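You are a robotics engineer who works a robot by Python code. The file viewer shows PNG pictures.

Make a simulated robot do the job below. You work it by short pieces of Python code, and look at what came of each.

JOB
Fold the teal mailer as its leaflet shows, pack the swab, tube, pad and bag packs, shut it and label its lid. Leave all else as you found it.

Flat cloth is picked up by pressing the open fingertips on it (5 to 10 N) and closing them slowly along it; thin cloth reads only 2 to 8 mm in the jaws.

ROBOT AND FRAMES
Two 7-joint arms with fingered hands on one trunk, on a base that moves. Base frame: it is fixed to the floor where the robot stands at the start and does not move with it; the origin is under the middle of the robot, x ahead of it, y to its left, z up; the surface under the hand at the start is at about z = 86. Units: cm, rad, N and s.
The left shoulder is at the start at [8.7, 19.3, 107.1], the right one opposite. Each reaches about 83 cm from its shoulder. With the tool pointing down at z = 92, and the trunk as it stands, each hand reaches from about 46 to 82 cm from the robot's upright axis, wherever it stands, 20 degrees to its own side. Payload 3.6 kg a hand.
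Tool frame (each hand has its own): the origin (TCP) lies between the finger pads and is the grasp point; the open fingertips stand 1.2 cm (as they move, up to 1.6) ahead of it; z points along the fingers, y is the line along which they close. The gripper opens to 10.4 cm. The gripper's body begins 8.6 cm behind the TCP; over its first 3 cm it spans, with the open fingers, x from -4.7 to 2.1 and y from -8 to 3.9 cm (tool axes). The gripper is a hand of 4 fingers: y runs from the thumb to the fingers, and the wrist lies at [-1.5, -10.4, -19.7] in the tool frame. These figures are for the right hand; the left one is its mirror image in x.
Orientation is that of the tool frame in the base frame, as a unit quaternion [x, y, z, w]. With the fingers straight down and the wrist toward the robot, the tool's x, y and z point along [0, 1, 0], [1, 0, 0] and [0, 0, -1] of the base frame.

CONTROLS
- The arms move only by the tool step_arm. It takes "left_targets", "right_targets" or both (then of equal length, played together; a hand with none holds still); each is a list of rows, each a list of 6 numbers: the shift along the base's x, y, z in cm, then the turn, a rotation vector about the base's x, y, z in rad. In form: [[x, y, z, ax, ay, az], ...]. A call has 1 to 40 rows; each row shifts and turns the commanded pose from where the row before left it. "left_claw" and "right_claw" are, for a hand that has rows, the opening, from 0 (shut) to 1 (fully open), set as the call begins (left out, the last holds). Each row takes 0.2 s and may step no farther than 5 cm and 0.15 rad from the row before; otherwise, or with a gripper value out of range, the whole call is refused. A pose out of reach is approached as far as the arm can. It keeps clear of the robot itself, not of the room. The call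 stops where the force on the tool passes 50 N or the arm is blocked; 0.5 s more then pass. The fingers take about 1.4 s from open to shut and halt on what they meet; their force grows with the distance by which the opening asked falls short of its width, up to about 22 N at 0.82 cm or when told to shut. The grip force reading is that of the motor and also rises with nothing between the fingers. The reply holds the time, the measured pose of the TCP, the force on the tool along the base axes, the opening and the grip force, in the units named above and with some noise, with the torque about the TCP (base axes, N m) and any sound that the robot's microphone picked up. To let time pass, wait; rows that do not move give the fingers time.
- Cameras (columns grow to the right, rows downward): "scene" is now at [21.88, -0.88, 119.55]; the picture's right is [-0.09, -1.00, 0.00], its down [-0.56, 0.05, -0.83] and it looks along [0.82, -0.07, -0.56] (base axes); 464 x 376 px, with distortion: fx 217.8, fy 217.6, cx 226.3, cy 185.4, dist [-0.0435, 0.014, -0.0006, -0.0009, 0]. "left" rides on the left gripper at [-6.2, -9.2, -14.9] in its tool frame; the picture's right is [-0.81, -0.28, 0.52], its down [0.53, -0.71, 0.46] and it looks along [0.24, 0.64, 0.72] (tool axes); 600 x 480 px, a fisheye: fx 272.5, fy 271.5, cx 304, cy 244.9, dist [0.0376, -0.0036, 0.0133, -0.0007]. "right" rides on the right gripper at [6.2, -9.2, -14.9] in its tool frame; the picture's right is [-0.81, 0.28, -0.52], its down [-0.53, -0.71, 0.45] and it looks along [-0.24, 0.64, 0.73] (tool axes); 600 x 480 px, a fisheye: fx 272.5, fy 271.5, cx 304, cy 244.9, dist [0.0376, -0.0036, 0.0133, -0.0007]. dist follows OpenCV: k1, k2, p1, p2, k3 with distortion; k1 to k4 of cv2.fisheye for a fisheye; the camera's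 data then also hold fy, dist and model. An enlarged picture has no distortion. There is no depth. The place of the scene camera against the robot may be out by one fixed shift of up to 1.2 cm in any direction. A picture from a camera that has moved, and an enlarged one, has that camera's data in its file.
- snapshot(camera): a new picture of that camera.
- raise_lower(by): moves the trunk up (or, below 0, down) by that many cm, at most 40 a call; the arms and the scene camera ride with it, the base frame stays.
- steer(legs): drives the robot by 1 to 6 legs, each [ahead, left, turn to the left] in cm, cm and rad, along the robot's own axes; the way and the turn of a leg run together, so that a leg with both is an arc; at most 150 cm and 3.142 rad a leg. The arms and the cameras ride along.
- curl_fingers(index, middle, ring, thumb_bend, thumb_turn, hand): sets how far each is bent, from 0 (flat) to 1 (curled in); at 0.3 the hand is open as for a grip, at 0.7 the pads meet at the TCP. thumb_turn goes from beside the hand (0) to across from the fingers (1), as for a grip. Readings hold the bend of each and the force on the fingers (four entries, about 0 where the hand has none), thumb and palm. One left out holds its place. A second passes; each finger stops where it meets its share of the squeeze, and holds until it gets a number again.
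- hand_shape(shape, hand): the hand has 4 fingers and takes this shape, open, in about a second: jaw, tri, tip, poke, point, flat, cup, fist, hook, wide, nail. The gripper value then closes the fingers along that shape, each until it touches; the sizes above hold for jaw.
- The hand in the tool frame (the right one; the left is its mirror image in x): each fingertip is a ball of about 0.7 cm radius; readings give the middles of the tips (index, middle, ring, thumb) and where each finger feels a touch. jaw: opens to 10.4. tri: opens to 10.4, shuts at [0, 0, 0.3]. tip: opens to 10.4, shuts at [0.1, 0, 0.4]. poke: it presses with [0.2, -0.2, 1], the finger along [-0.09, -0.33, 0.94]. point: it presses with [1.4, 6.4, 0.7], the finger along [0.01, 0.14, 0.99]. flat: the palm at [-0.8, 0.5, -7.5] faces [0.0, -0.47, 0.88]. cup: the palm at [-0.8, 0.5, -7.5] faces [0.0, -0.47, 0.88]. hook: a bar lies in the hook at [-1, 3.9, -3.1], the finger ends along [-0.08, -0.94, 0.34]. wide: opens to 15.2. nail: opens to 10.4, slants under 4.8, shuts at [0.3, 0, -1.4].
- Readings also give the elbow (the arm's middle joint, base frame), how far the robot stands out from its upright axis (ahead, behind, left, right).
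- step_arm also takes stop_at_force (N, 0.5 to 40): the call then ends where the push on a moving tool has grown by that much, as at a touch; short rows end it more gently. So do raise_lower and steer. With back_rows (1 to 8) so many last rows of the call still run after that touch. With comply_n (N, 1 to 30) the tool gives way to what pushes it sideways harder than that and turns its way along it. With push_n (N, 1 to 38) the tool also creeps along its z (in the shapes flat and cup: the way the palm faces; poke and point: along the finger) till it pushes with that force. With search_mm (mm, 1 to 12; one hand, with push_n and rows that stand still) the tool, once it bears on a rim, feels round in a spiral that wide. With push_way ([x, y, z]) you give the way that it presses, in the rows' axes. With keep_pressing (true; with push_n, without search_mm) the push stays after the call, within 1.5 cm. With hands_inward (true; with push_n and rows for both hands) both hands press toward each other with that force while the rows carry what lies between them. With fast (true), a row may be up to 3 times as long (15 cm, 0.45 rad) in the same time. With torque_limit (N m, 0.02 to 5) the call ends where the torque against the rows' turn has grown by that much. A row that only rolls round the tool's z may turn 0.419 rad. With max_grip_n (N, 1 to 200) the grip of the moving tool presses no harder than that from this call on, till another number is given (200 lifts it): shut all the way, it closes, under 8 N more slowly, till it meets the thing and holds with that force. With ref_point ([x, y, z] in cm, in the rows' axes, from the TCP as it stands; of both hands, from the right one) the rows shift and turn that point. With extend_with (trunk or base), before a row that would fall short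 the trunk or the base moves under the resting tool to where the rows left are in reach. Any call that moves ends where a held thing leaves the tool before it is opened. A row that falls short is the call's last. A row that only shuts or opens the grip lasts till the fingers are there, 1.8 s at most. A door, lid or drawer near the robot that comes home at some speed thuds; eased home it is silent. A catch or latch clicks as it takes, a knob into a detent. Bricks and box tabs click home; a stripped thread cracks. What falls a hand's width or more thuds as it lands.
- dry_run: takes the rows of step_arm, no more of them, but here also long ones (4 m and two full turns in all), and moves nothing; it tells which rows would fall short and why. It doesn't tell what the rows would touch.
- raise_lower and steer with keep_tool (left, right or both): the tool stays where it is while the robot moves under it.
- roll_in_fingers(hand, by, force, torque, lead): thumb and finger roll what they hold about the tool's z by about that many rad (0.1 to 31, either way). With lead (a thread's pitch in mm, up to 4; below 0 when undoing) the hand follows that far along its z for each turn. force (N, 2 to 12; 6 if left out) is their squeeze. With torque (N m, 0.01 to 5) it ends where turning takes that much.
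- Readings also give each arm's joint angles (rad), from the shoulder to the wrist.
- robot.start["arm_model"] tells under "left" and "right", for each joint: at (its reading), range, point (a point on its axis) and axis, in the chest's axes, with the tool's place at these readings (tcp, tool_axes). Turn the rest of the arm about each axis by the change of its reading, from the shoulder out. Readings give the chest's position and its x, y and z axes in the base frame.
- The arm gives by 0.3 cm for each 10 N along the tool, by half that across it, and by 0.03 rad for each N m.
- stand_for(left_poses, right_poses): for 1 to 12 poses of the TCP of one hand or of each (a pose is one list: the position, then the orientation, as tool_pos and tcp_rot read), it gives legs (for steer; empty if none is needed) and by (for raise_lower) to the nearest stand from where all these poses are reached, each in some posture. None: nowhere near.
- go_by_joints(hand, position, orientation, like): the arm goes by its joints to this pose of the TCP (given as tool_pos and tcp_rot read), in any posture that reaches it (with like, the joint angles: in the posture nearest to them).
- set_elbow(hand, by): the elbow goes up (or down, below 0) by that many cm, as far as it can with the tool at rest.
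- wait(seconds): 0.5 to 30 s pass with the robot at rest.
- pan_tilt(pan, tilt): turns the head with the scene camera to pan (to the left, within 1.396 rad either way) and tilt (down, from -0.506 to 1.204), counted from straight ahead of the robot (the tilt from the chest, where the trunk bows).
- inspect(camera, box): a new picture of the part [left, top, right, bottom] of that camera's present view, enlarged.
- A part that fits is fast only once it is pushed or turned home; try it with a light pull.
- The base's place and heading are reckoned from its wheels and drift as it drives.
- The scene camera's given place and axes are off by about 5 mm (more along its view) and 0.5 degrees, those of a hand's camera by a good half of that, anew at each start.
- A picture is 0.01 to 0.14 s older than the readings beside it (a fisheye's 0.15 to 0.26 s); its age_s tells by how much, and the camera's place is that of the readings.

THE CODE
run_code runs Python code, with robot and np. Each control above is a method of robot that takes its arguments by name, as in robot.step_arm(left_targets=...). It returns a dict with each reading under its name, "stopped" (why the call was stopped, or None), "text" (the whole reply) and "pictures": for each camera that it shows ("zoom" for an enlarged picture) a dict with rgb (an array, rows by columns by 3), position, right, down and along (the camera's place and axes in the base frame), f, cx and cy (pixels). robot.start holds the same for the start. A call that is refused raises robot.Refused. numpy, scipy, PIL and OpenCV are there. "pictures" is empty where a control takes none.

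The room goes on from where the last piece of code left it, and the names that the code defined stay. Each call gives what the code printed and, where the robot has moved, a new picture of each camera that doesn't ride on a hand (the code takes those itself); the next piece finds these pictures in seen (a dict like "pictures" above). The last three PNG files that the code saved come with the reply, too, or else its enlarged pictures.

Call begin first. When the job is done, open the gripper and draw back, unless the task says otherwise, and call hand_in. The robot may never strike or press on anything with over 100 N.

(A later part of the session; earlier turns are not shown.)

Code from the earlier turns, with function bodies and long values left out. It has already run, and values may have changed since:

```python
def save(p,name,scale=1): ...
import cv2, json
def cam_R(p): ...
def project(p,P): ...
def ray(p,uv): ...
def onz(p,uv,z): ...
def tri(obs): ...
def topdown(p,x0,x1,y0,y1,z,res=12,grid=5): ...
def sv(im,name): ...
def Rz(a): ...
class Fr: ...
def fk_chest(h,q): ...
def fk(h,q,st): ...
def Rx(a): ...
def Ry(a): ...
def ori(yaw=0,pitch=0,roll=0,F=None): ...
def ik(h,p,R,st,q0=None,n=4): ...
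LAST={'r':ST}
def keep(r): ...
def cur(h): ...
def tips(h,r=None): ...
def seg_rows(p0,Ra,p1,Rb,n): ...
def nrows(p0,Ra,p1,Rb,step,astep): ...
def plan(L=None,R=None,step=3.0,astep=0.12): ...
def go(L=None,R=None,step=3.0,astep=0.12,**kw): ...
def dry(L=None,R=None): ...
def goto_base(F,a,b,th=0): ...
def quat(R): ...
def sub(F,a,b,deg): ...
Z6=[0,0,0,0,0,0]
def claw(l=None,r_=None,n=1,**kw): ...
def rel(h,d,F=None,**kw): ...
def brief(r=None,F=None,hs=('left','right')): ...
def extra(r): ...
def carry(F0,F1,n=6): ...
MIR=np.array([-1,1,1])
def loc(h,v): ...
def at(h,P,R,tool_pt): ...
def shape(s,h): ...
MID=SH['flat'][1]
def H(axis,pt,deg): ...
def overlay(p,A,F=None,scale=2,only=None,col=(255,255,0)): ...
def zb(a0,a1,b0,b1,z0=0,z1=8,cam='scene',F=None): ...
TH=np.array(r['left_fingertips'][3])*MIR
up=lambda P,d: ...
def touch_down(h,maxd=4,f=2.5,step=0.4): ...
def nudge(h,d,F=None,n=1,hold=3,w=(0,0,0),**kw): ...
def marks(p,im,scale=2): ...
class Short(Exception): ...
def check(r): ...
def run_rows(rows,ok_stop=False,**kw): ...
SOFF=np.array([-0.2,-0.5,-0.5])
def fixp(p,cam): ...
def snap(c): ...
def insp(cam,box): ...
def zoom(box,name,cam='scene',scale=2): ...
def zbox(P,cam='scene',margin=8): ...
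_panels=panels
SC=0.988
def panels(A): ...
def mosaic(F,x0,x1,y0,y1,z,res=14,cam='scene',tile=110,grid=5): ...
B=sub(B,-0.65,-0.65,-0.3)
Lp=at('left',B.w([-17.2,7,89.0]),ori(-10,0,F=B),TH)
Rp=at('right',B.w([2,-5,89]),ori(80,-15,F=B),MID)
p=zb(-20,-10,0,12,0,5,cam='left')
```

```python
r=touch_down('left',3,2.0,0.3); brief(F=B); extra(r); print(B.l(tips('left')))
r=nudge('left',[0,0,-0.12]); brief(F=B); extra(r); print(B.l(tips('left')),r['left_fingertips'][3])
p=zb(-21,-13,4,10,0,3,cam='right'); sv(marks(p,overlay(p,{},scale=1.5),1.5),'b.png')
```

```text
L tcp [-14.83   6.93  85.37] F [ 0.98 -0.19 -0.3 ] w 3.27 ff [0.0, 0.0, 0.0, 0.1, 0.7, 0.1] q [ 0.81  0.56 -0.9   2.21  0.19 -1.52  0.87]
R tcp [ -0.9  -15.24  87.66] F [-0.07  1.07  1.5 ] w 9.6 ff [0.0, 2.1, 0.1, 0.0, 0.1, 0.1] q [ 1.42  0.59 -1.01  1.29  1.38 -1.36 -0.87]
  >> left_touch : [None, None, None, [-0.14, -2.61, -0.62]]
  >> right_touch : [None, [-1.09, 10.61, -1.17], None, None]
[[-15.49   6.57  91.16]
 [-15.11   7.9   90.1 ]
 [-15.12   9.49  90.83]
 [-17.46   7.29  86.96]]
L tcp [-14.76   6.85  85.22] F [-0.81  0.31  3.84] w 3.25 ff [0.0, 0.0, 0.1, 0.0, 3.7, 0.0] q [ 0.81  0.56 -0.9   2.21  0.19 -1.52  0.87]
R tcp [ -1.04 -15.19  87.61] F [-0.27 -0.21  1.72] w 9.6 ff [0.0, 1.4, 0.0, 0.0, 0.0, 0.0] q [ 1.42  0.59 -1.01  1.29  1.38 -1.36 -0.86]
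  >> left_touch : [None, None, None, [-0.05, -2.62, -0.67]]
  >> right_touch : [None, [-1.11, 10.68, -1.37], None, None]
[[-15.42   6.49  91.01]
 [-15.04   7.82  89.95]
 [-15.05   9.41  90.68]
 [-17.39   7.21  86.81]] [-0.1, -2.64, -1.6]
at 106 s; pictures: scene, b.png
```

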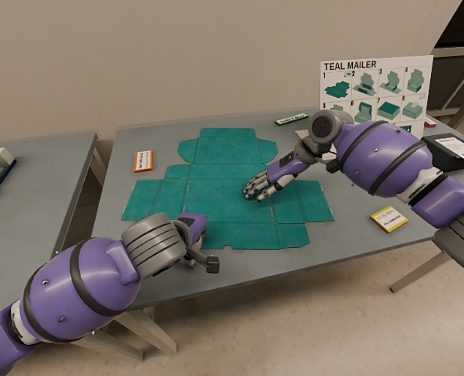

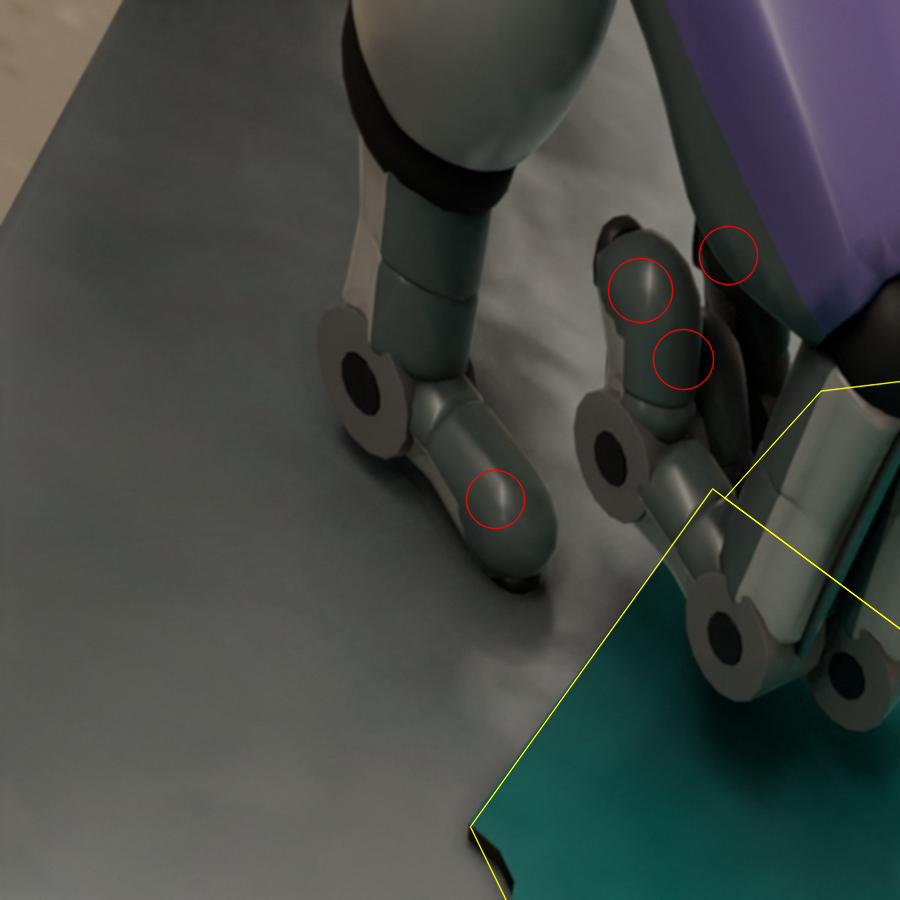

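```python
nudge('right',[0,0,-0.3])
for i in range(6):
    r=nudge('left',[0.4,0,0],F=B,hold=2); print(i,B.l(tips('left'))[3],np.array(r['left_mean force'])@B.R,r['left_finger forces'],r.get('left_touch'),r['right_finger forces'][1])
p=zb(-21,-10,2,12,0,3,cam='right'); sv(marks(p,overlay(p,{},scale=1.5),1.5),'b.png')
```

```text
0 [-16.89   7.12  86.88] [-0.91  0.22  2.62] [0.0, 0.0, 0.1, 0.0, 3.0, 0.0] [None, None, None, [-0.11, -2.67, -0.72]] 1.2
1 [-16.64   7.11  86.78] [-1.62  0.14  4.54] [0.0, 0.0, 0.0, 0.1, 4.3, 0.0] [None, None, None, [0.0, -2.65, -0.6]] 3.5
2 [-16.12   7.14  86.74] [-0.96  0.09  3.12] [0.0, 0.0, 0.1, 0.0, 2.6, 0.0] [None, None, None, [-0.07, -2.72, -0.71]] 3.3
3 [-15.9    7.21  86.94] [-2.28  0.5   3.1 ] [0.0, 0.0, 0.0, 0.0, 4.2, 0.0] [None, None, None, [0.05, -2.56, -0.63]] 4.4
4 [-15.5    7.21  86.89] [-3.35  0.69  3.65] [0.0, 0.0, 0.0, 0.1, 5.2, 0.0] [None, None, None, [0.06, -2.39, -0.75]] 3.4
5 [-15.18   7.27  86.88] [-3.75  1.17  4.05] [0.0, 0.1, 0.1, 0.1, 6.0, 0.1] [None, None, None, [0.01, -2.46, -0.63]] 4.1
at 113 s; pictures: scene, b.png
```

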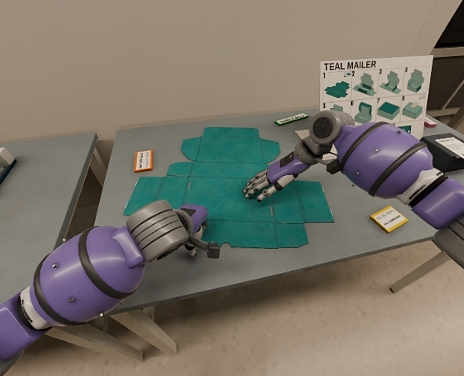

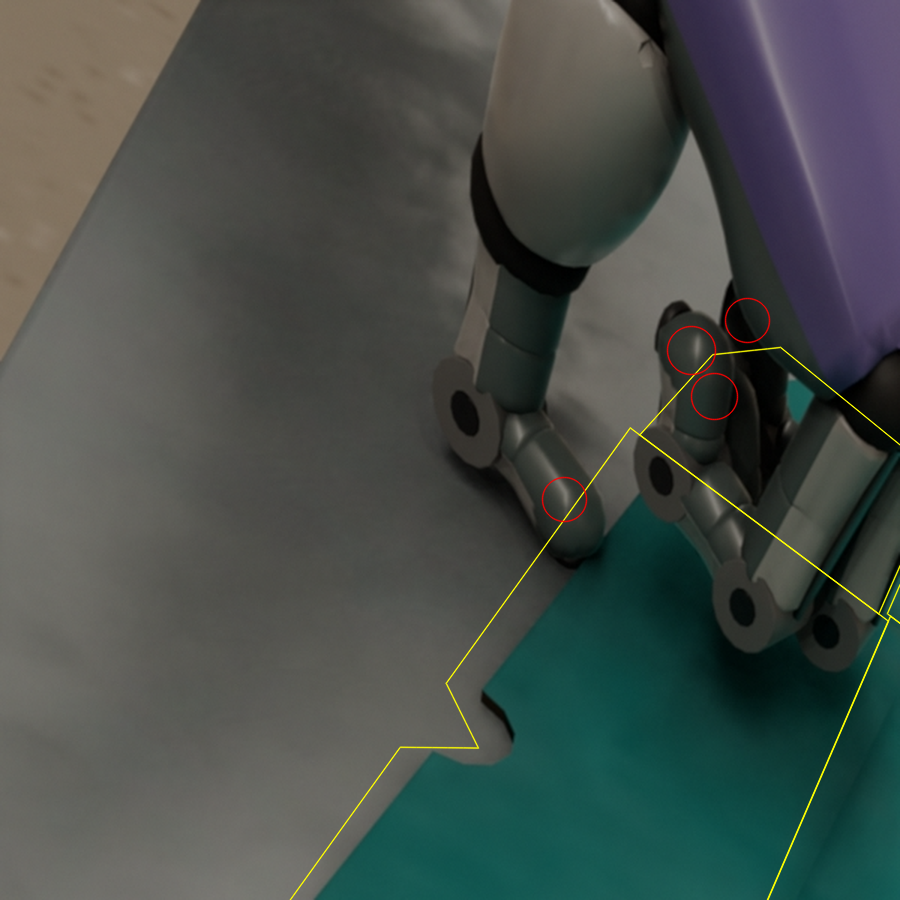

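```python
r=nudge('right',[0,0,-0.45]); brief(F=B); print(B.l(tips('right')))
for i,d in enumerate([[0.15,0,0.1],[0.1,0,0.2],[0.1,0,0.3],[0.1,0,0.3]]):
    r=nudge('left',d,F=B,hold=2); print(i,B.l(tips('left'))[3],np.array(r['left_mean force'])@B.R,r['left_finger forces'],r.get('left_touch'),r['right_finger forces'][:3])
p=zb(-21,-10,2,12,0,3,cam='right'); sv(marks(p,overlay(p,{},scale=1.5),1.5),'b.png')
```

```text
L tcp [-12.54   6.91  85.34] F [-3.39  1.22  3.13] w 3.33 ff [0.1, 0.1, 0.1, 0.0, 5.8, 0.0] q [ 0.84  0.54 -0.88  2.13  0.22 -1.49  0.84]
R tcp [ -0.75 -15.19  87.09] F [ 1.25 -2.89  7.8 ] w 9.6 ff [0.0, 8.0, 0.1, 0.1, 0.0, 0.0] q [ 1.41  0.59 -1.    1.27  1.38 -1.34 -0.88]
[[-0.15 -5.28 87.37]
 [ 2.2  -4.88 86.77]
 [ 4.34 -5.87 87.39]
 [-3.62 -7.95 90.36]]
0 [-14.84   7.07  86.64] [-4.04  1.17  3.19] [0.0, 0.0, 0.0, 0.0, 6.0, 0.0] [None, None, None, [0.21, -2.29, -0.76]] [0.0, 7.6, 0.2]
1 [-14.7    7.07  86.73] [-3.23  1.32  0.09] [0.0, 0.0, 0.1, 0.1, 3.2, 0.0] [None, None, None, [0.33, -2.1, -0.79]] [0.1, 6.9, 0.0]
2 [-14.61   7.14  87.1 ] [-3.21  1.69 -0.62] [0.0, 0.0, 0.1, 0.1, 3.3, 0.0] [None, None, None, [0.37, -2.19, -0.64]] [0.1, 7.4, 0.0]
3 [-14.59   7.04  87.27] [-2.84  0.64 -1.24] [0.1, 0.0, 0.1, 0.0, 2.6, 0.0] [None, None, None, [0.23, -2.11, -0.59]] [0.0, 7.7, 0.1]
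at 117 s; pictures: scene, b.png
```

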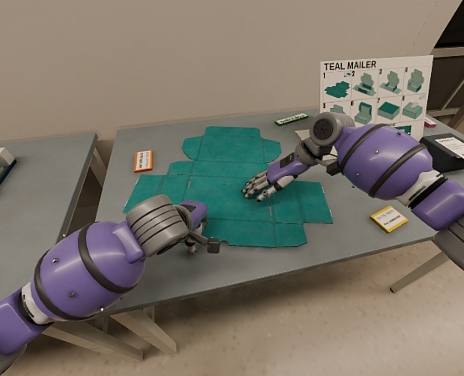

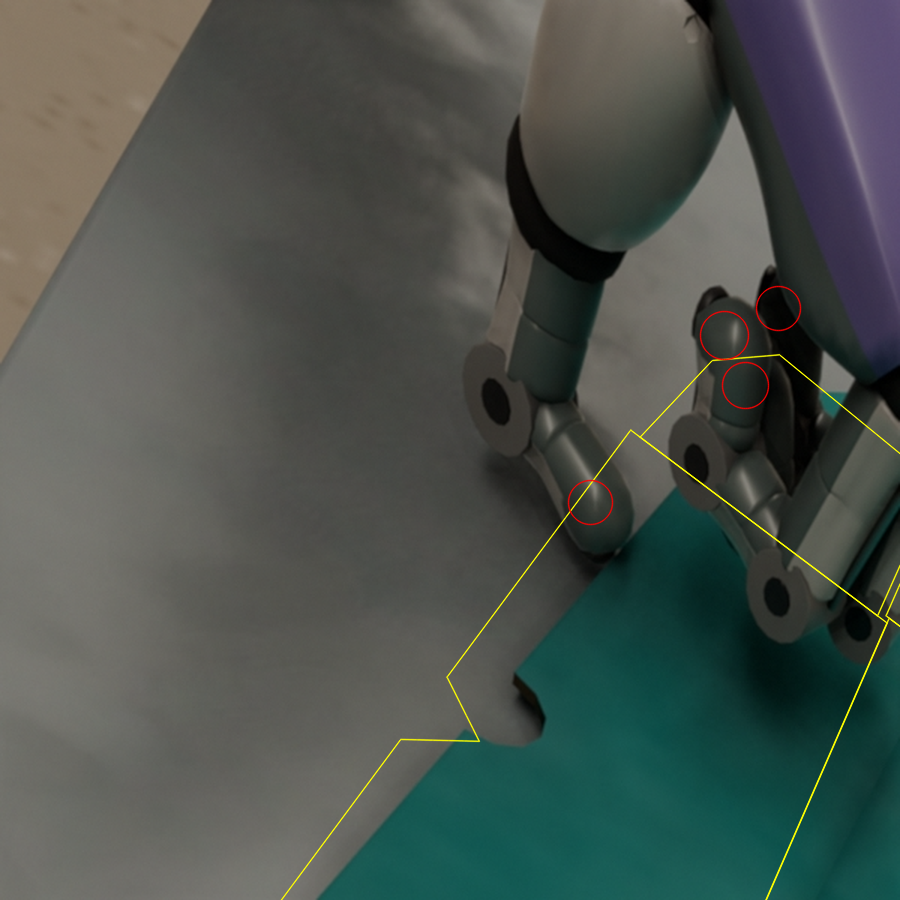

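```python
for i,d in enumerate([[0.12,0,0.5],[0.18,0,0.6],[0.3,0,0.7]]):
    r=nudge('left',d,F=B,hold=2); print(i,B.l(tips('left'))[3],np.array(r['left_mean force'])@B.R,r['left_finger forces'],r.get('left_touch'),r['right_finger forces'][:3])
p=zb(-21,-8,-2,14,0,4,cam='right'); sv(marks(p,overlay(p,{},scale=1.5),1.5),'b.png')
p=zb(-18,16,-29,29,0,4); sv(marks(p,overlay(p,{})),'a.png')
```

```text
0 [-14.12   7.27  88.1 ] [ 0.05 -0.25  0.21] [0.0, 0.0, 0.0, 0.0, 0.0, 0.0] None [0.0, 7.6, 0.0]
1 [-14.2    7.27  88.73] [-0.52  0.27  0.3 ] [0.0, 0.0, 0.0, 0.0, 0.1, 0.0] None [0.0, 7.5, 0.0]
2 [-13.91   7.28  89.38] [0.04 0.1  0.04] [0.0, 0.1, 0.1, 0.0, 0.1, 0.1] None [0.0, 7.5, 0.1]
at 120 s; pictures: scene, b.png, a.png
```

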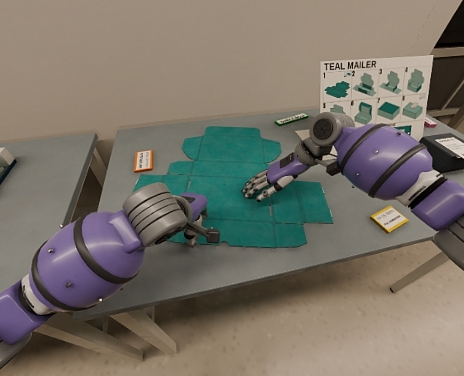

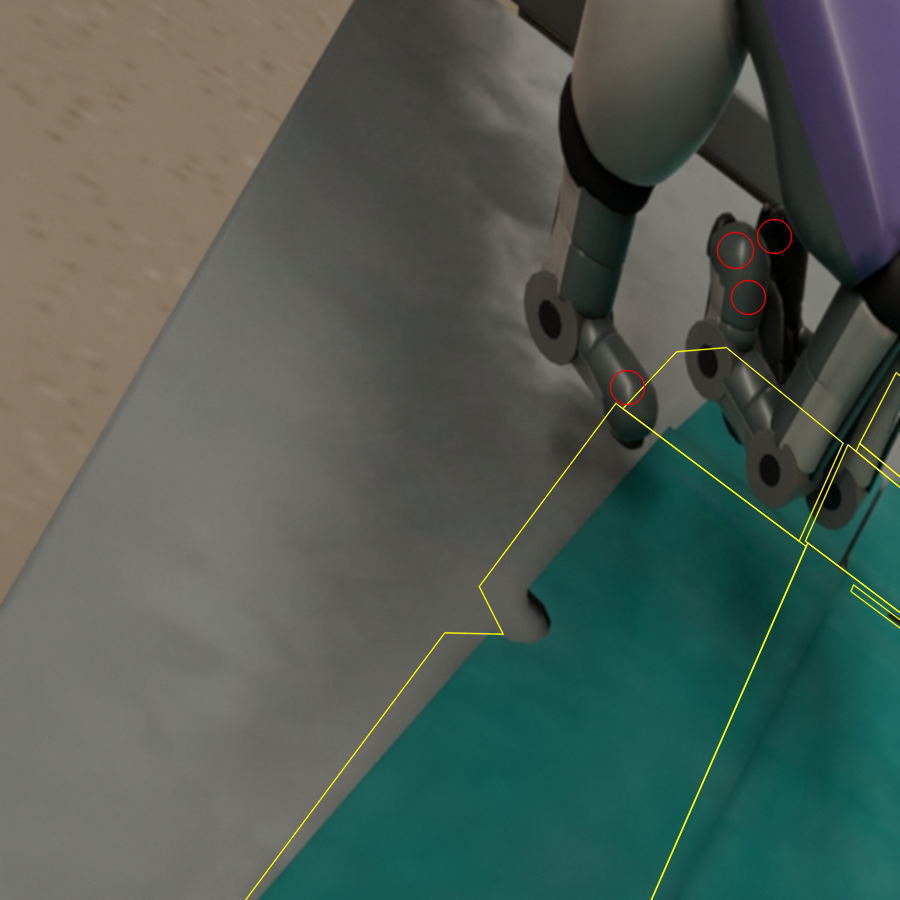

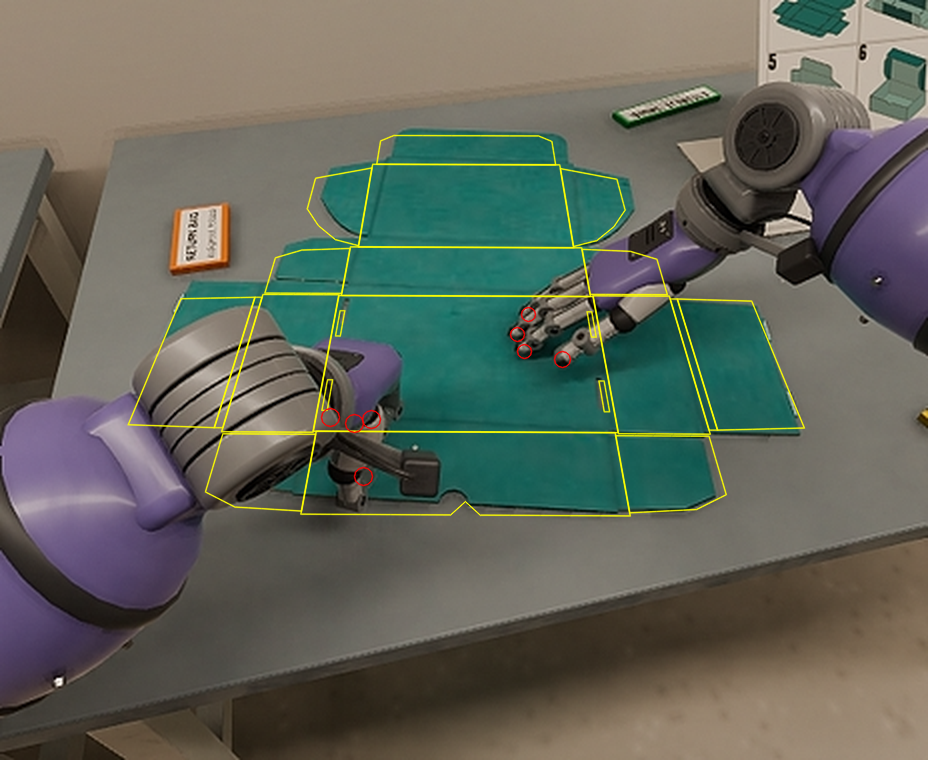

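```python
go(L=(B.w([-16,24,98]),ori(-30,0,F=B)))
m,raw=mosaic(B,-17,17,-30,30,86.25,res=16,tile=160,grid=2.5); sv(m,'a.png')
p=zb(-17,-10,-14,0,0,2,cam='scene'); save(p,'b.png',2)
```

```text
>> right_touch : [None, [-1.06, 10.78, -1.57], None, None]
at 122 s; pictures: scene, a.png, b.png
```

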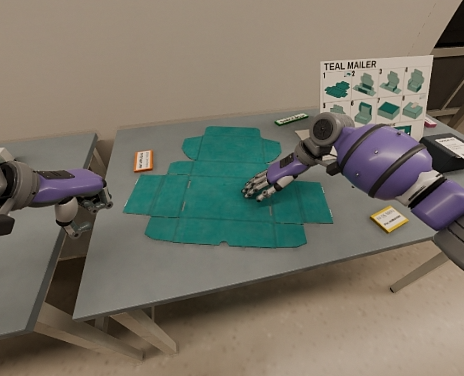

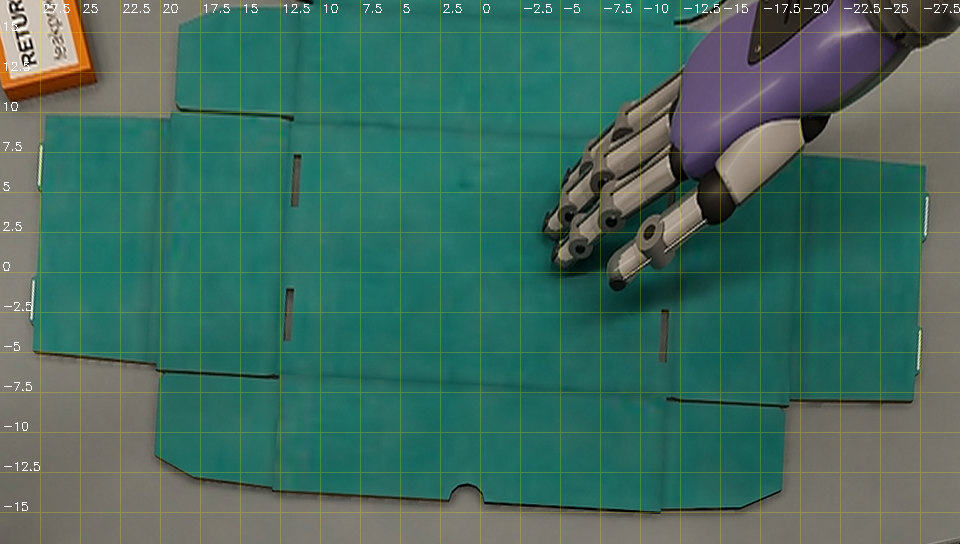

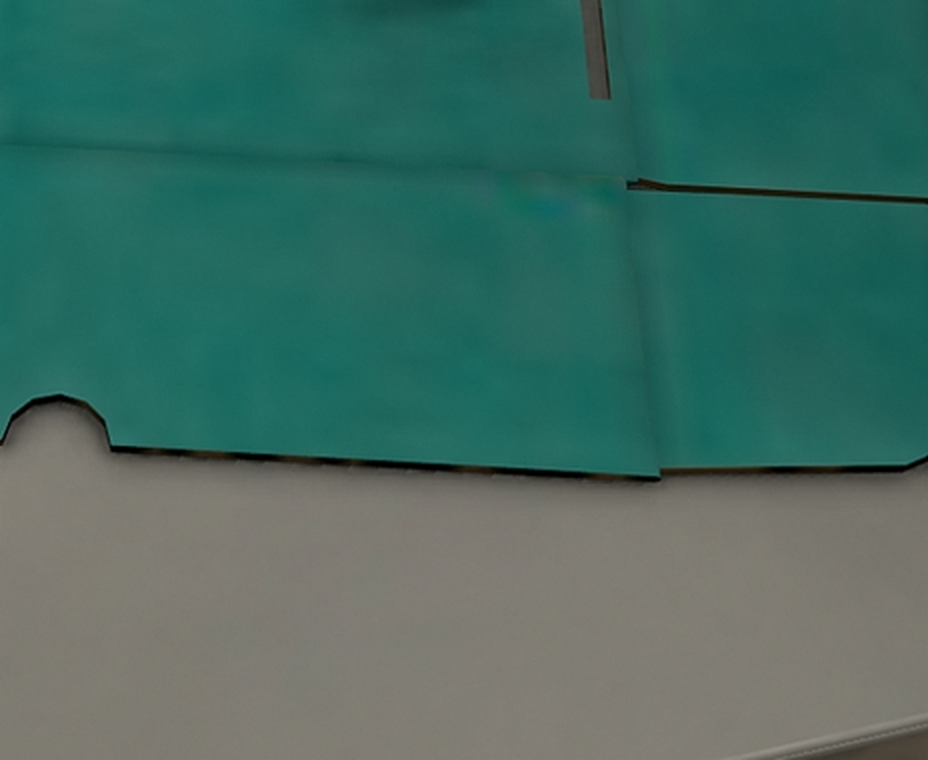

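```python
B=sub(B,0.85,0.05,-3.2)
rel('right',[0,0,3])
Rp=at('right',B.w([-1,3,88.5]),ori(80,-15,F=B),MID)
Lp=at('left',B.w([-17.0,3.5,88.0]),ori(-3,-4,F=B),TH)
go(L=[up(Lp,5),Lp],R=[up(Rp,2),Rp])
touch_down('right'); r=nudge('right',[0,0,-1.0]); brief(F=B); print(B.l(tips('right')))
r=touch_down('left',3,2.0,0.3); r=nudge('left',[0,0,-0.1]); brief(F=B); extra(r)
def log(r,h='left',f=3,F=None):
    F=F or B; o='right' if h=='left' else 'left'
    t=r.get(h+'_touch'); print('tip',F.l(tips(h))[f],'F',np.array(r.get(h+'_mean force',r[h+'_wrist_force']))@F.R,'ff',r[h+'_finger forces'],'touch',t and [x for x in t if x],'other',r[o+'_finger forces'])
for i in range(6):
    r=nudge('left',[0.4,0,0],F=B,hold=2); log(r)
    if (np.array(r['left_mean force'])@B.R)[0]<-7: break
p=zb(-20,-10,-2,9,0,3,cam='right'); sv(marks(p,overlay(p,{},scale=1.5),1.5),'b.png')
```

```text
L tcp [-14.36   3.27  85.99] F [ 0.04 -0.1  -0.08] w 3.26 ff [0.1, 0.0, 0.1, 0.0, 0.1, 0.0] q [ 0.95  0.46 -0.97  2.1   0.26 -1.63  0.95]
R tcp [-4.07 -7.21 87.2 ] F [-0.61 -2.5   9.17] w 9.6 ff [0.0, 9.3, 0.1, 0.0, 0.0, 0.0] q [ 1.39  0.5  -1.07  1.43  1.26 -1.32 -0.58]
[[-3.58  2.72 87.31]
 [-1.13  3.39 86.85]
 [ 0.93  2.17 87.3 ]
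 [-6.99  0.06 90.37]]
L tcp [-14.27   3.34  85.08] F [-0.33  0.25  3.23] w 3.21 ff [0.0, 0.1, 0.0, 0.0, 3.4, 0.0] q [ 0.93  0.46 -0.98  2.08  0.25 -1.61  0.95]
R tcp [-4.03 -7.08 87.24] F [-0.52 -0.86  3.88] w 9.6 ff [0.0, 2.9, 0.0, 0.0, 0.0, 0.1] q [ 1.39  0.5  -1.06  1.44  1.26 -1.31 -0.58]
  >> left_touch : [None, None, None, [0.1, -2.28, -0.8]]
  >> right_touch : [None, [-1.12, 10.52, -1.14], None, None]
tip [-16.46   3.3   86.76] F [-1.07  0.18  2.29] ff [0.0, 0.0, 0.0, 0.0, 2.7, 0.0] touch [[0.29, -2.18, -0.77]] other [0.0, 3.2, 0.0, 0.0, 0.0, 0.0]
tip [-16.12   3.42  86.93] F [-0.97  0.2   2.43] ff [0.0, 0.0, 0.1, 0.0, 2.9, 0.1] touch [[0.07, -2.11, -0.85]] other [0.0, 3.4, 0.1, 0.0, 0.0, 0.0]
tip [-15.67   3.41  86.77] F [-1.57  0.2   2.89] ff [0.0, 0.0, 0.0, 0.0, 2.9, 0.0] touch [[0.11, -2.17, -0.7]] other [0.0, 0.8, 0.0, 0.0, 0.0, 0.1]
tip [-15.35   3.47  86.85] F [-2.69 -0.21  5.35] ff [0.0, 0.1, 0.1, 0.0, 5.9, 0.1] touch [[0.14, -2.08, -0.8]] other [0.0, 1.9, 0.0, 0.1, 0.1, 0.0]
tip [-15.19   3.39  86.91] F [-3.79  0.28  4.99] ff [0.0, 0.1, 0.1, 0.0, 6.9, 0.0] touch [[0.13, -2.09, -0.71]] other [0.0, 2.6, 0.0, 0.0, 0.0, 0.0]
tip [-14.8    3.44  86.8 ] F [-4.42  0.15  4.18] ff [0.0, 0.1, 0.0, 0.0, 6.3, 0.0] touch [[0.11, -2.04, -0.81]] other [0.0, 2.7, 0.0, 0.0, 0.1, 0.0]
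at 136 s; pictures: scene, b.png
```

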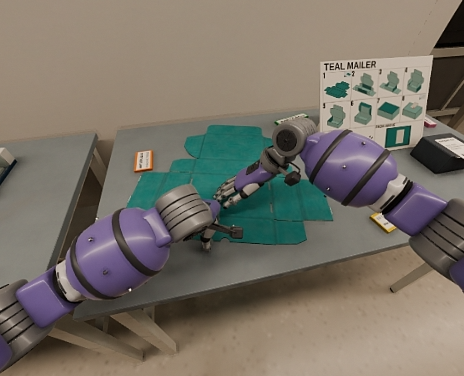

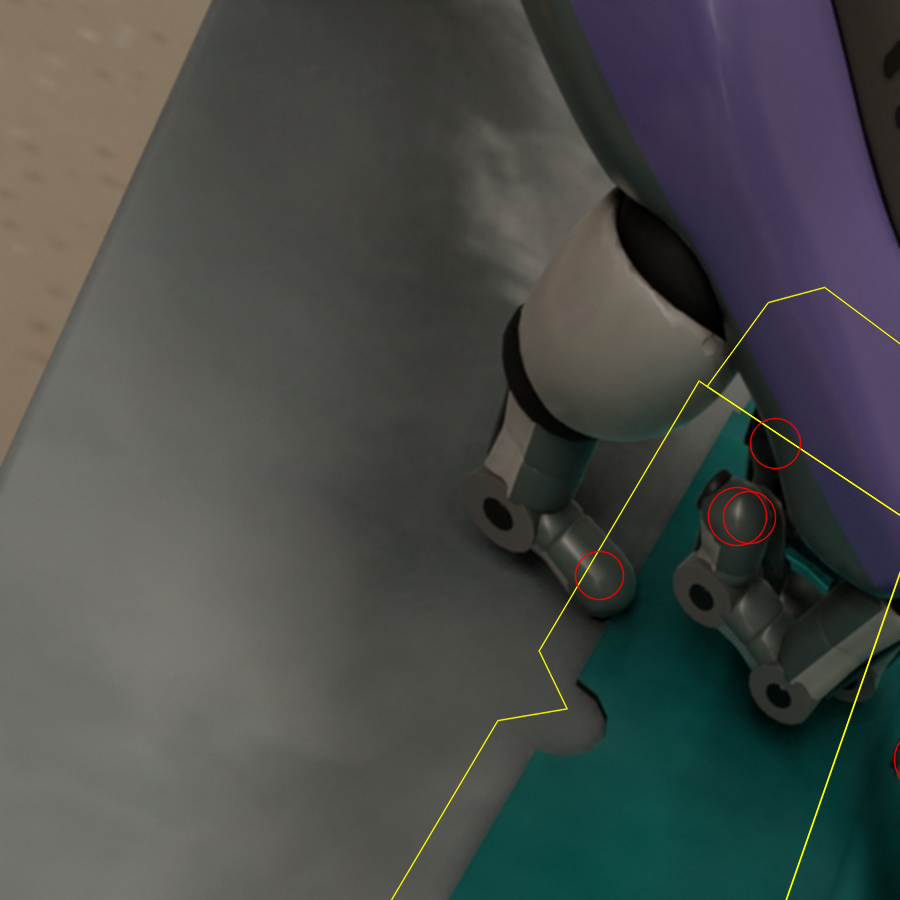

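```python
def hold(h,n=12,rows=8):
    r=keep(robot.step_arm(**{h+'_targets':[Z6]*rows},push_n=n,push_way=[0,0,-1],keep_pressing=True)); 
    if r['stopped']: print('STOPPED',r['stopped'])
    print('hold',h,r[h+'_finger forces'],r[h+'_wrist_force']); return r
r=hold('right',15); extra(r); log(r)
for i in range(4):
    r=nudge('left',[0.2,0,0],F=B,hold=2); log(r)
    if (np.array(r['left_mean force'])@B.R)[0]<-8: break
p=zb(-20,-10,-2,9,0,3,cam='right'); sv(marks(p,overlay(p,{},scale=1.5),1.5),'b.png')
```

```text
hold right [0.0, 12.9, 0.1, 0.0, 0.1, 0.0] [-1.6, -1.9, 12.0]
  >> left_touch : [None, None, None, [0.12, -2.11, -0.8]]
  >> right_still pressing with : 15
  >> right_touch : [None, [-1.1, 10.86, -1.85], None, None]
tip [-14.8    3.42  86.8 ] F [-2.88  0.32  3.62] ff [0.0, 0.1, 0.0, 0.0, 4.2, 0.0] touch [[0.12, -2.11, -0.8]] other [0.0, 12.9, 0.1, 0.0, 0.1, 0.0]
tip [-14.61   3.46  86.87] F [-5.83  0.8   4.59] ff [0.0, 0.0, 0.0, 0.0, 8.5, 0.0] touch [[0.26, -2.16, -0.81]] other [0.1, 13.9, 0.0, 0.0, 0.0, 0.0]
tip [-14.61   3.42  86.83] F [-8.55  0.92  6.1 ] ff [0.0, 0.0, 0.0, 0.0, 12.1, 0.0] touch [[0.08, -2.23, -0.66]] other [0.1, 14.5, 0.0, 0.0, 0.0, 0.0]
at 140 s; pictures: scene, b.png
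```

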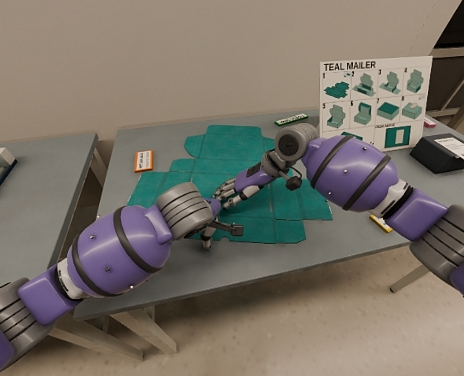

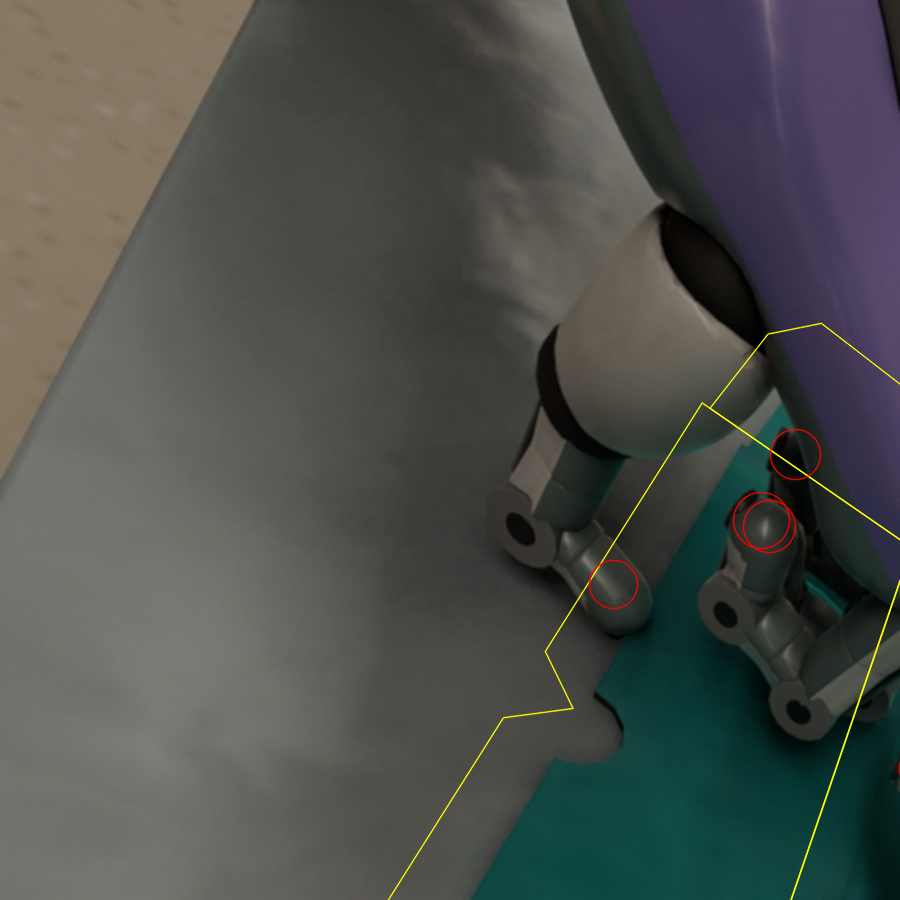

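```python
for i in range(10):
    fx=(np.array(LAST['r'].get('left_mean force'))@B.R)[0]
    dx=float(np.clip((fx+7)*0.04,-0.05,0.2))+0.012*i
    r=nudge('left',[dx,0,0.25],F=B,hold=2); log(r)
    if r['left_finger forces'][4]<0.3: break
p=zb(-20,-8,-2,9,0,4,cam='right'); sv(marks(p,overlay(p,{},scale=1.5),1.5),'b.png')
```

```text
tip [-14.55   3.39  86.74] F [-5.66  0.71  2.31] ff [0.1, 0.0, 0.1, 0.0, 6.9, 0.0] touch [[0.01, -2.4, -0.69]] other [0.0, 14.8, 0.0, 0.0, 0.1, 0.0]
tip [-14.53   3.34  86.98] F [-4.94  0.74 -0.57] ff [0.1, 0.0, 0.0, 0.0, 5.0, 0.0] touch [[0.1, -2.42, -0.72]] other [0.0, 14.8, 0.0, 0.0, 0.0, 0.0]
tip [-14.64   3.31  87.11] F [-6.59  0.66 -0.75] ff [0.0, 0.0, 0.0, 0.0, 6.3, 0.0] touch [[0.08, -2.25, -0.59]] other [0.0, 14.7, 0.0, 0.0, 0.0, 0.1]
tip [-14.58   3.37  87.37] F [-6.53  0.72 -0.91] ff [0.1, 0.0, 0.1, 0.0, 6.0, 0.1] touch [[0.13, -2.4, -0.45]] other [0.0, 15.0, 0.1, 0.1, 0.0, 0.0]
tip [-14.51   3.29  87.62] F [-6.65  0.12 -1.66] ff [0.0, 0.0, 0.0, 0.0, 6.3, 0.0] touch [[0.27, -2.4, -0.46]] other [0.1, 14.8, 0.0, 0.0, 0.0, 0.0]
tip [-14.48   3.24  87.85] F [-6.74 -0.03 -1.63] ff [0.0, 0.1, 0.1, 0.1, 6.3, 0.0] touch [[0.19, -2.36, -0.52]] other [0.0, 14.8, 0.1, 0.0, 0.1, 0.1]
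tip [-14.42   3.29  88.1 ] F [-5.78  0.1  -1.43] ff [0.0, 0.0, 0.0, 0.1, 6.4, 0.0] touch [[0.17, -2.37, -0.5]] other [0.0, 14.8, 0.0, 0.1, 0.0, 0.0]
tip [-13.56   3.57  88.72] F [ 0.21 -0.2   0.07] ff [0.1, 0.0, 0.1, 0.1, 0.0, 0.0] touch None other [0.0, 15.2, 0.0, 0.1, 0.0, 0.0]
at 146 s; pictures: scene, b.png
```

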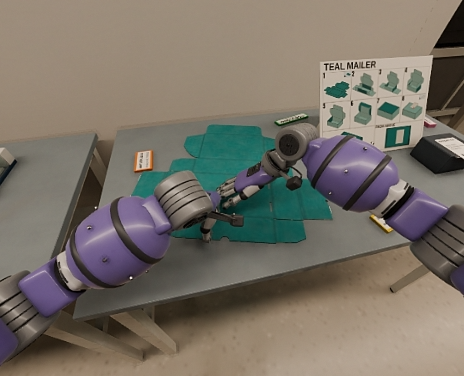

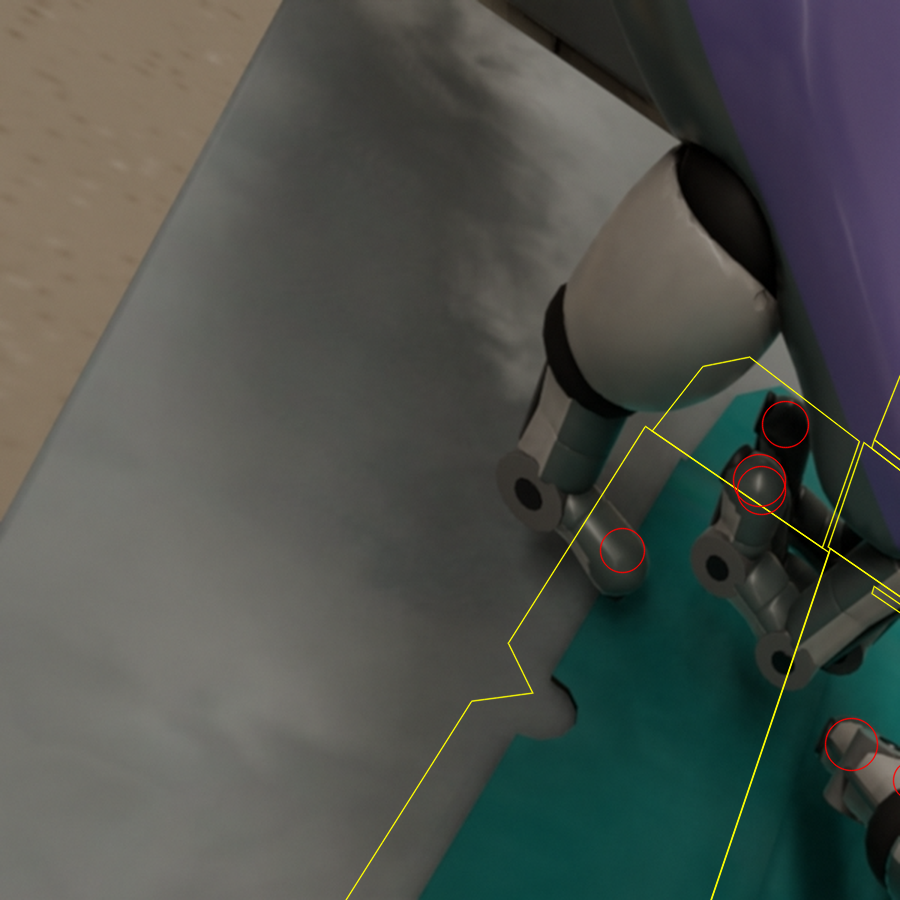

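```python
B=sub(B,1.05,0,0)
Lp=at('left',B.w([-16.8,3.5,87.6]),ori(-3,-4,F=B),TH)
go(L=[at('left',B.w([-16.8,3.5,88.8]),ori(-3,-4,F=B),TH),Lp])
r=nudge('left',[0,0,-0.7],n=3); log(r)
p=zb(-19,-12,-2,8,0,2,cam='right'); sv(marks(p,overlay(p,{},scale=1.5),1.5),'a.png')
for i in range(7):
    r=nudge('left',[0.4,0,0],F=B,hold=2); log(r)
    if (np.array(r['left_mean force'])@B.R)[0]<-6: break
p=zb(-19,-12,-2,8,0,2,cam='right'); sv(marks(p,overlay(p,{},scale=1.5),1.5),'b.png')
```

```text
>> right_still pressing with : 15
  >> right_touch : [None, [-1.07, 10.71, -1.59], None, None]
tip [-16.63   3.39  86.84] F [-0.08 -0.12  0.09] ff [0.1, 0.0, 0.0, 0.0, 0.0, 0.0] touch None other [0.0, 15.3, 0.0, 0.0, 0.1, 0.0]
tip [-16.22   3.4   86.92] F [-0.44  0.12  0.78] ff [0.0, 0.1, 0.0, 0.0, 1.4, 0.0] touch [[0.18, -2.07, -0.68]] other [0.1, 14.5, 0.1, 0.0, 0.0, 0.1]
tip [-15.82   3.48  86.94] F [ 0.1   0.03 -0.34] ff [0.0, 0.0, 0.0, 0.0, 0.0, 0.1] touch None other [0.1, 15.6, 0.1, 0.0, 0.0, 0.1]
tip [-15.39   3.46  86.92] F [-0.72  0.02  1.29] ff [0.1, 0.0, 0.1, 0.0, 2.7, 0.0] touch [[0.09, -2.1, -0.89]] other [0.0, 15.3, 0.0, 0.0, 0.0, 0.0]
tip [-15.59   3.44  86.73] F [-7.38  0.27  4.23] ff [0.0, 0.0, 0.0, 0.0, 9.8, 0.0] touch [[0.16, -2.2, -0.75]] other [0.1, 14.8, 0.0, 0.0, 0.0, 0.0]
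at 152 s; pictures: scene, a.png, b.png
```

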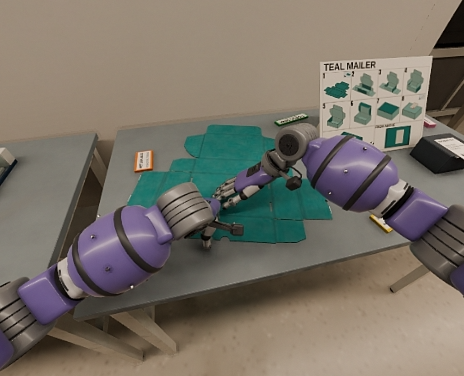

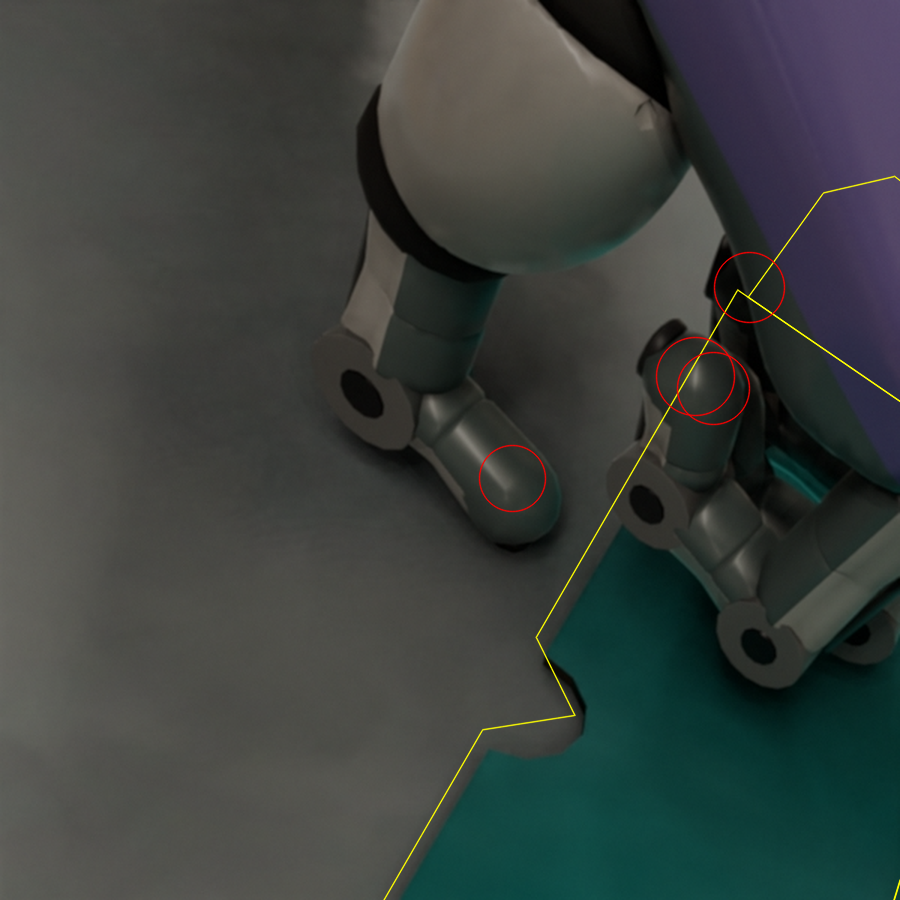

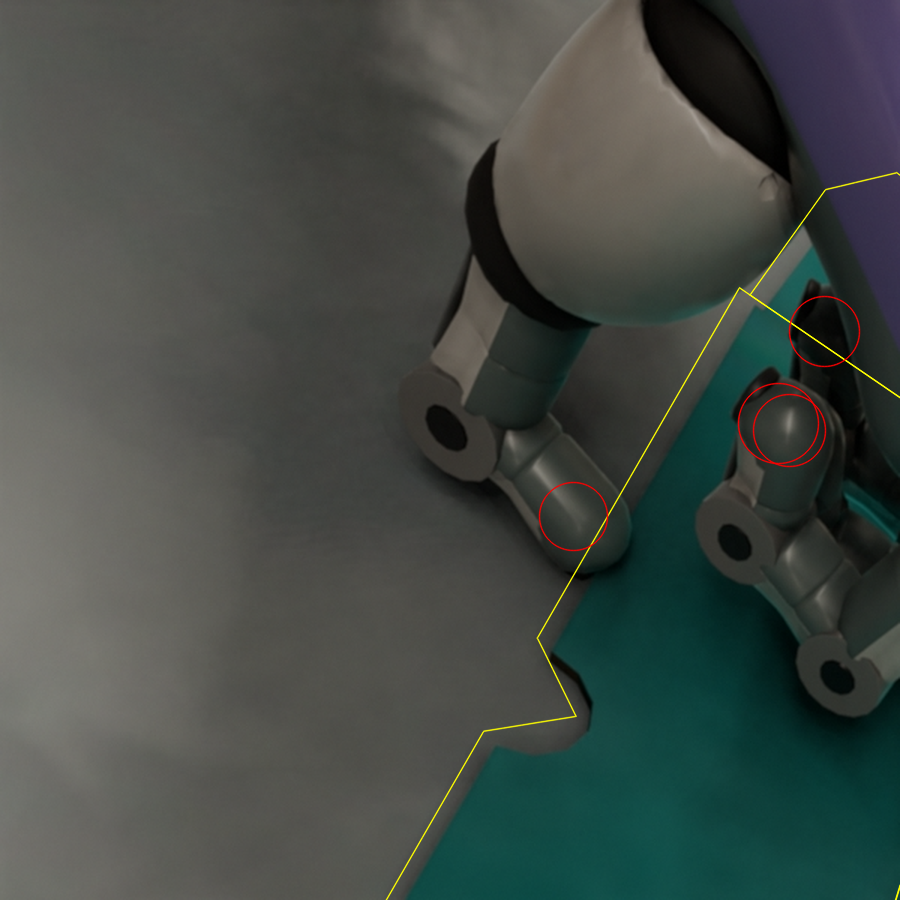

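```python
nudge('left',[-1.5,0,0.3],F=B,hold=1); nudge('left',[0,0,4],F=B,n=2,hold=0)
shape('tip','left'); claw(0.12); keep(robot.wait(seconds=1))
r=keep(robot.curl_fingers(hand='left',index=1.0)); r=keep(robot.wait(seconds=1)); print(r['left_fingertips'],r['left_bend'])
TH2=np.array(r['left_fingertips'][3])*MIR
Lp=at('left',B.w([-16.6,3.5,88.0]),ori(-10,24,F=B),TH2)
print(dry(L=[up(Lp,2),Lp]))
go(L=[up(Lp,2),Lp])
r=nudge('left',[0,0,-0.8],n=3); log(r)
p=zb(-20,-12,-2,8,0,3,cam='right'); sv(marks(p,overlay(p,{},scale=1.5),1.5),'a.png')
```

```text
>> right_still pressing with : 15
  >> right_touch : [None, [-1.15, 10.7, -1.61], None, None]
[[-0.49, -0.99, -1.2], [0.85, -0.4, -4.7], [2.43, -0.77, -5.59], [0.13, -1.85, 0.37]] [0.79, 0.93, 0.95, 0.65, 1.0]
every row is in reach
left fingertips at the last pose, as now bent (base frame): [[62.1, 26.3, 89.5], [62.2, 27.9, 93.1], [62.7, 29.6, 93.6], [62.4, 26.8, 87.9]]
  >> right_still pressing with : 15
  >> right_touch : [None, [-0.99, 10.71, -1.43], None, None]
tip [-16.65   3.6   87.13] F [ 0.28 -0.11 -0.02] ff [0.0, 0.0, 0.0, 0.1, 0.0, 0.0] touch None other [0.0, 15.1, 0.0, 0.1, 0.1, 0.0]
at 163 s; pictures: scene, a.png
```

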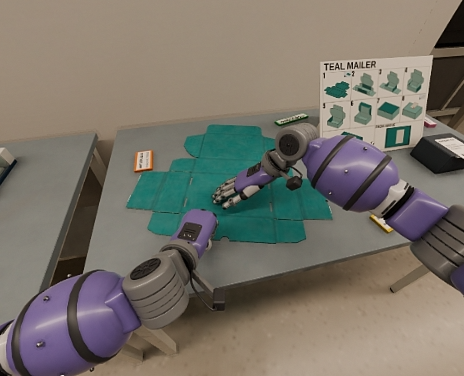

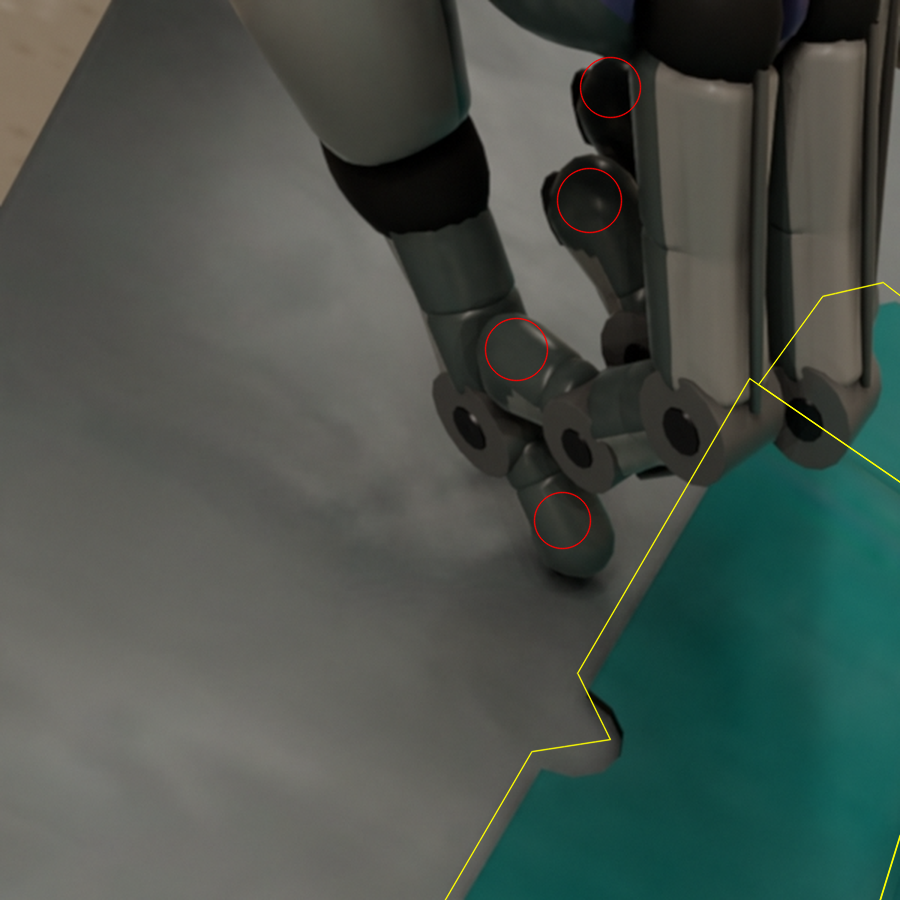

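```python
for i in range(4):
    r=nudge('left',[0,0,-0.15],hold=2); log(r)
    if r['left_finger forces'][4]>1.5: break
for i in range(8):
    r=nudge('left',[0.35,0,0],F=B,hold=2); log(r)
    if (np.array(r['left_mean force'])@B.R)[0]<-7.5: break
p=zb(-19,-12,-1,7,0,3,cam='right'); sv(marks(p,overlay(p,{},scale=1.5),1.5),'a.png')
```

```text
tip [-16.52   3.42  87.05] F [-0.08 -0.27  0.14] ff [0.0, 0.0, 0.1, 0.1, 0.0, 0.0] touch None other [0.0, 15.0, 0.0, 0.0, 0.0, 0.0]
tip [-16.18   3.59  87.08] F [-0.1  -0.01  0.11] ff [0.0, 0.0, 0.0, 0.0, 0.0, 0.0] touch None other [0.0, 15.1, 0.0, 0.0, 0.1, 0.0]
tip [-16.31   3.37  86.94] F [-0.82 -0.21  2.27] ff [0.1, 0.0, 0.0, 0.0, 2.5, 0.0] touch [[-0.32, -1.52, 1.25]] other [0.1, 14.9, 0.0, 0.0, 0.1, 0.0]
tip [-15.87   3.3   86.88] F [-0.12  0.05  1.74] ff [0.0, 0.0, 0.0, 0.1, 1.2, 0.1] touch [[-0.28, -1.49, 1.14]] other [0.0, 16.4, 0.0, 0.0, 0.0, 0.0]
tip [-15.4    3.47  86.91] F [-0.88  0.05  2.34] ff [0.0, 0.0, 0.0, 0.0, 1.9, 0.0] touch [[-0.3, -1.55, 1.27]] other [0.0, 11.1, 0.0, 0.0, 0.1, 0.0]
tip [-15.5    3.34  86.96] F [-3.71  0.29  4.36] ff [0.0, 0.1, 0.1, 0.1, 7.2, 0.0] touch [[0.01, -1.56, 1.19]] other [0.0, 15.2, 0.1, 0.1, 0.0, 0.0]
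tip [-15.56   3.32  87.03] F [-6.56  0.31  6.4 ] ff [0.1, 0.1, 0.0, 0.0, 10.6, 0.0] touch [[0.13, -1.92, 1.17]] other [0.1, 16.2, 0.0, 0.0, 0.0, 0.0]
tip [-15.26   3.17  86.84] F [-8.92  0.83  9.03] ff [0.0, 0.0, 0.0, 0.0, 14.7, 0.0] touch [[0.31, -2.04, 1.21]] other [0.0, 15.5, 0.0, 0.0, 0.0, 0.0]
at 172 s; pictures: scene, a.png
```

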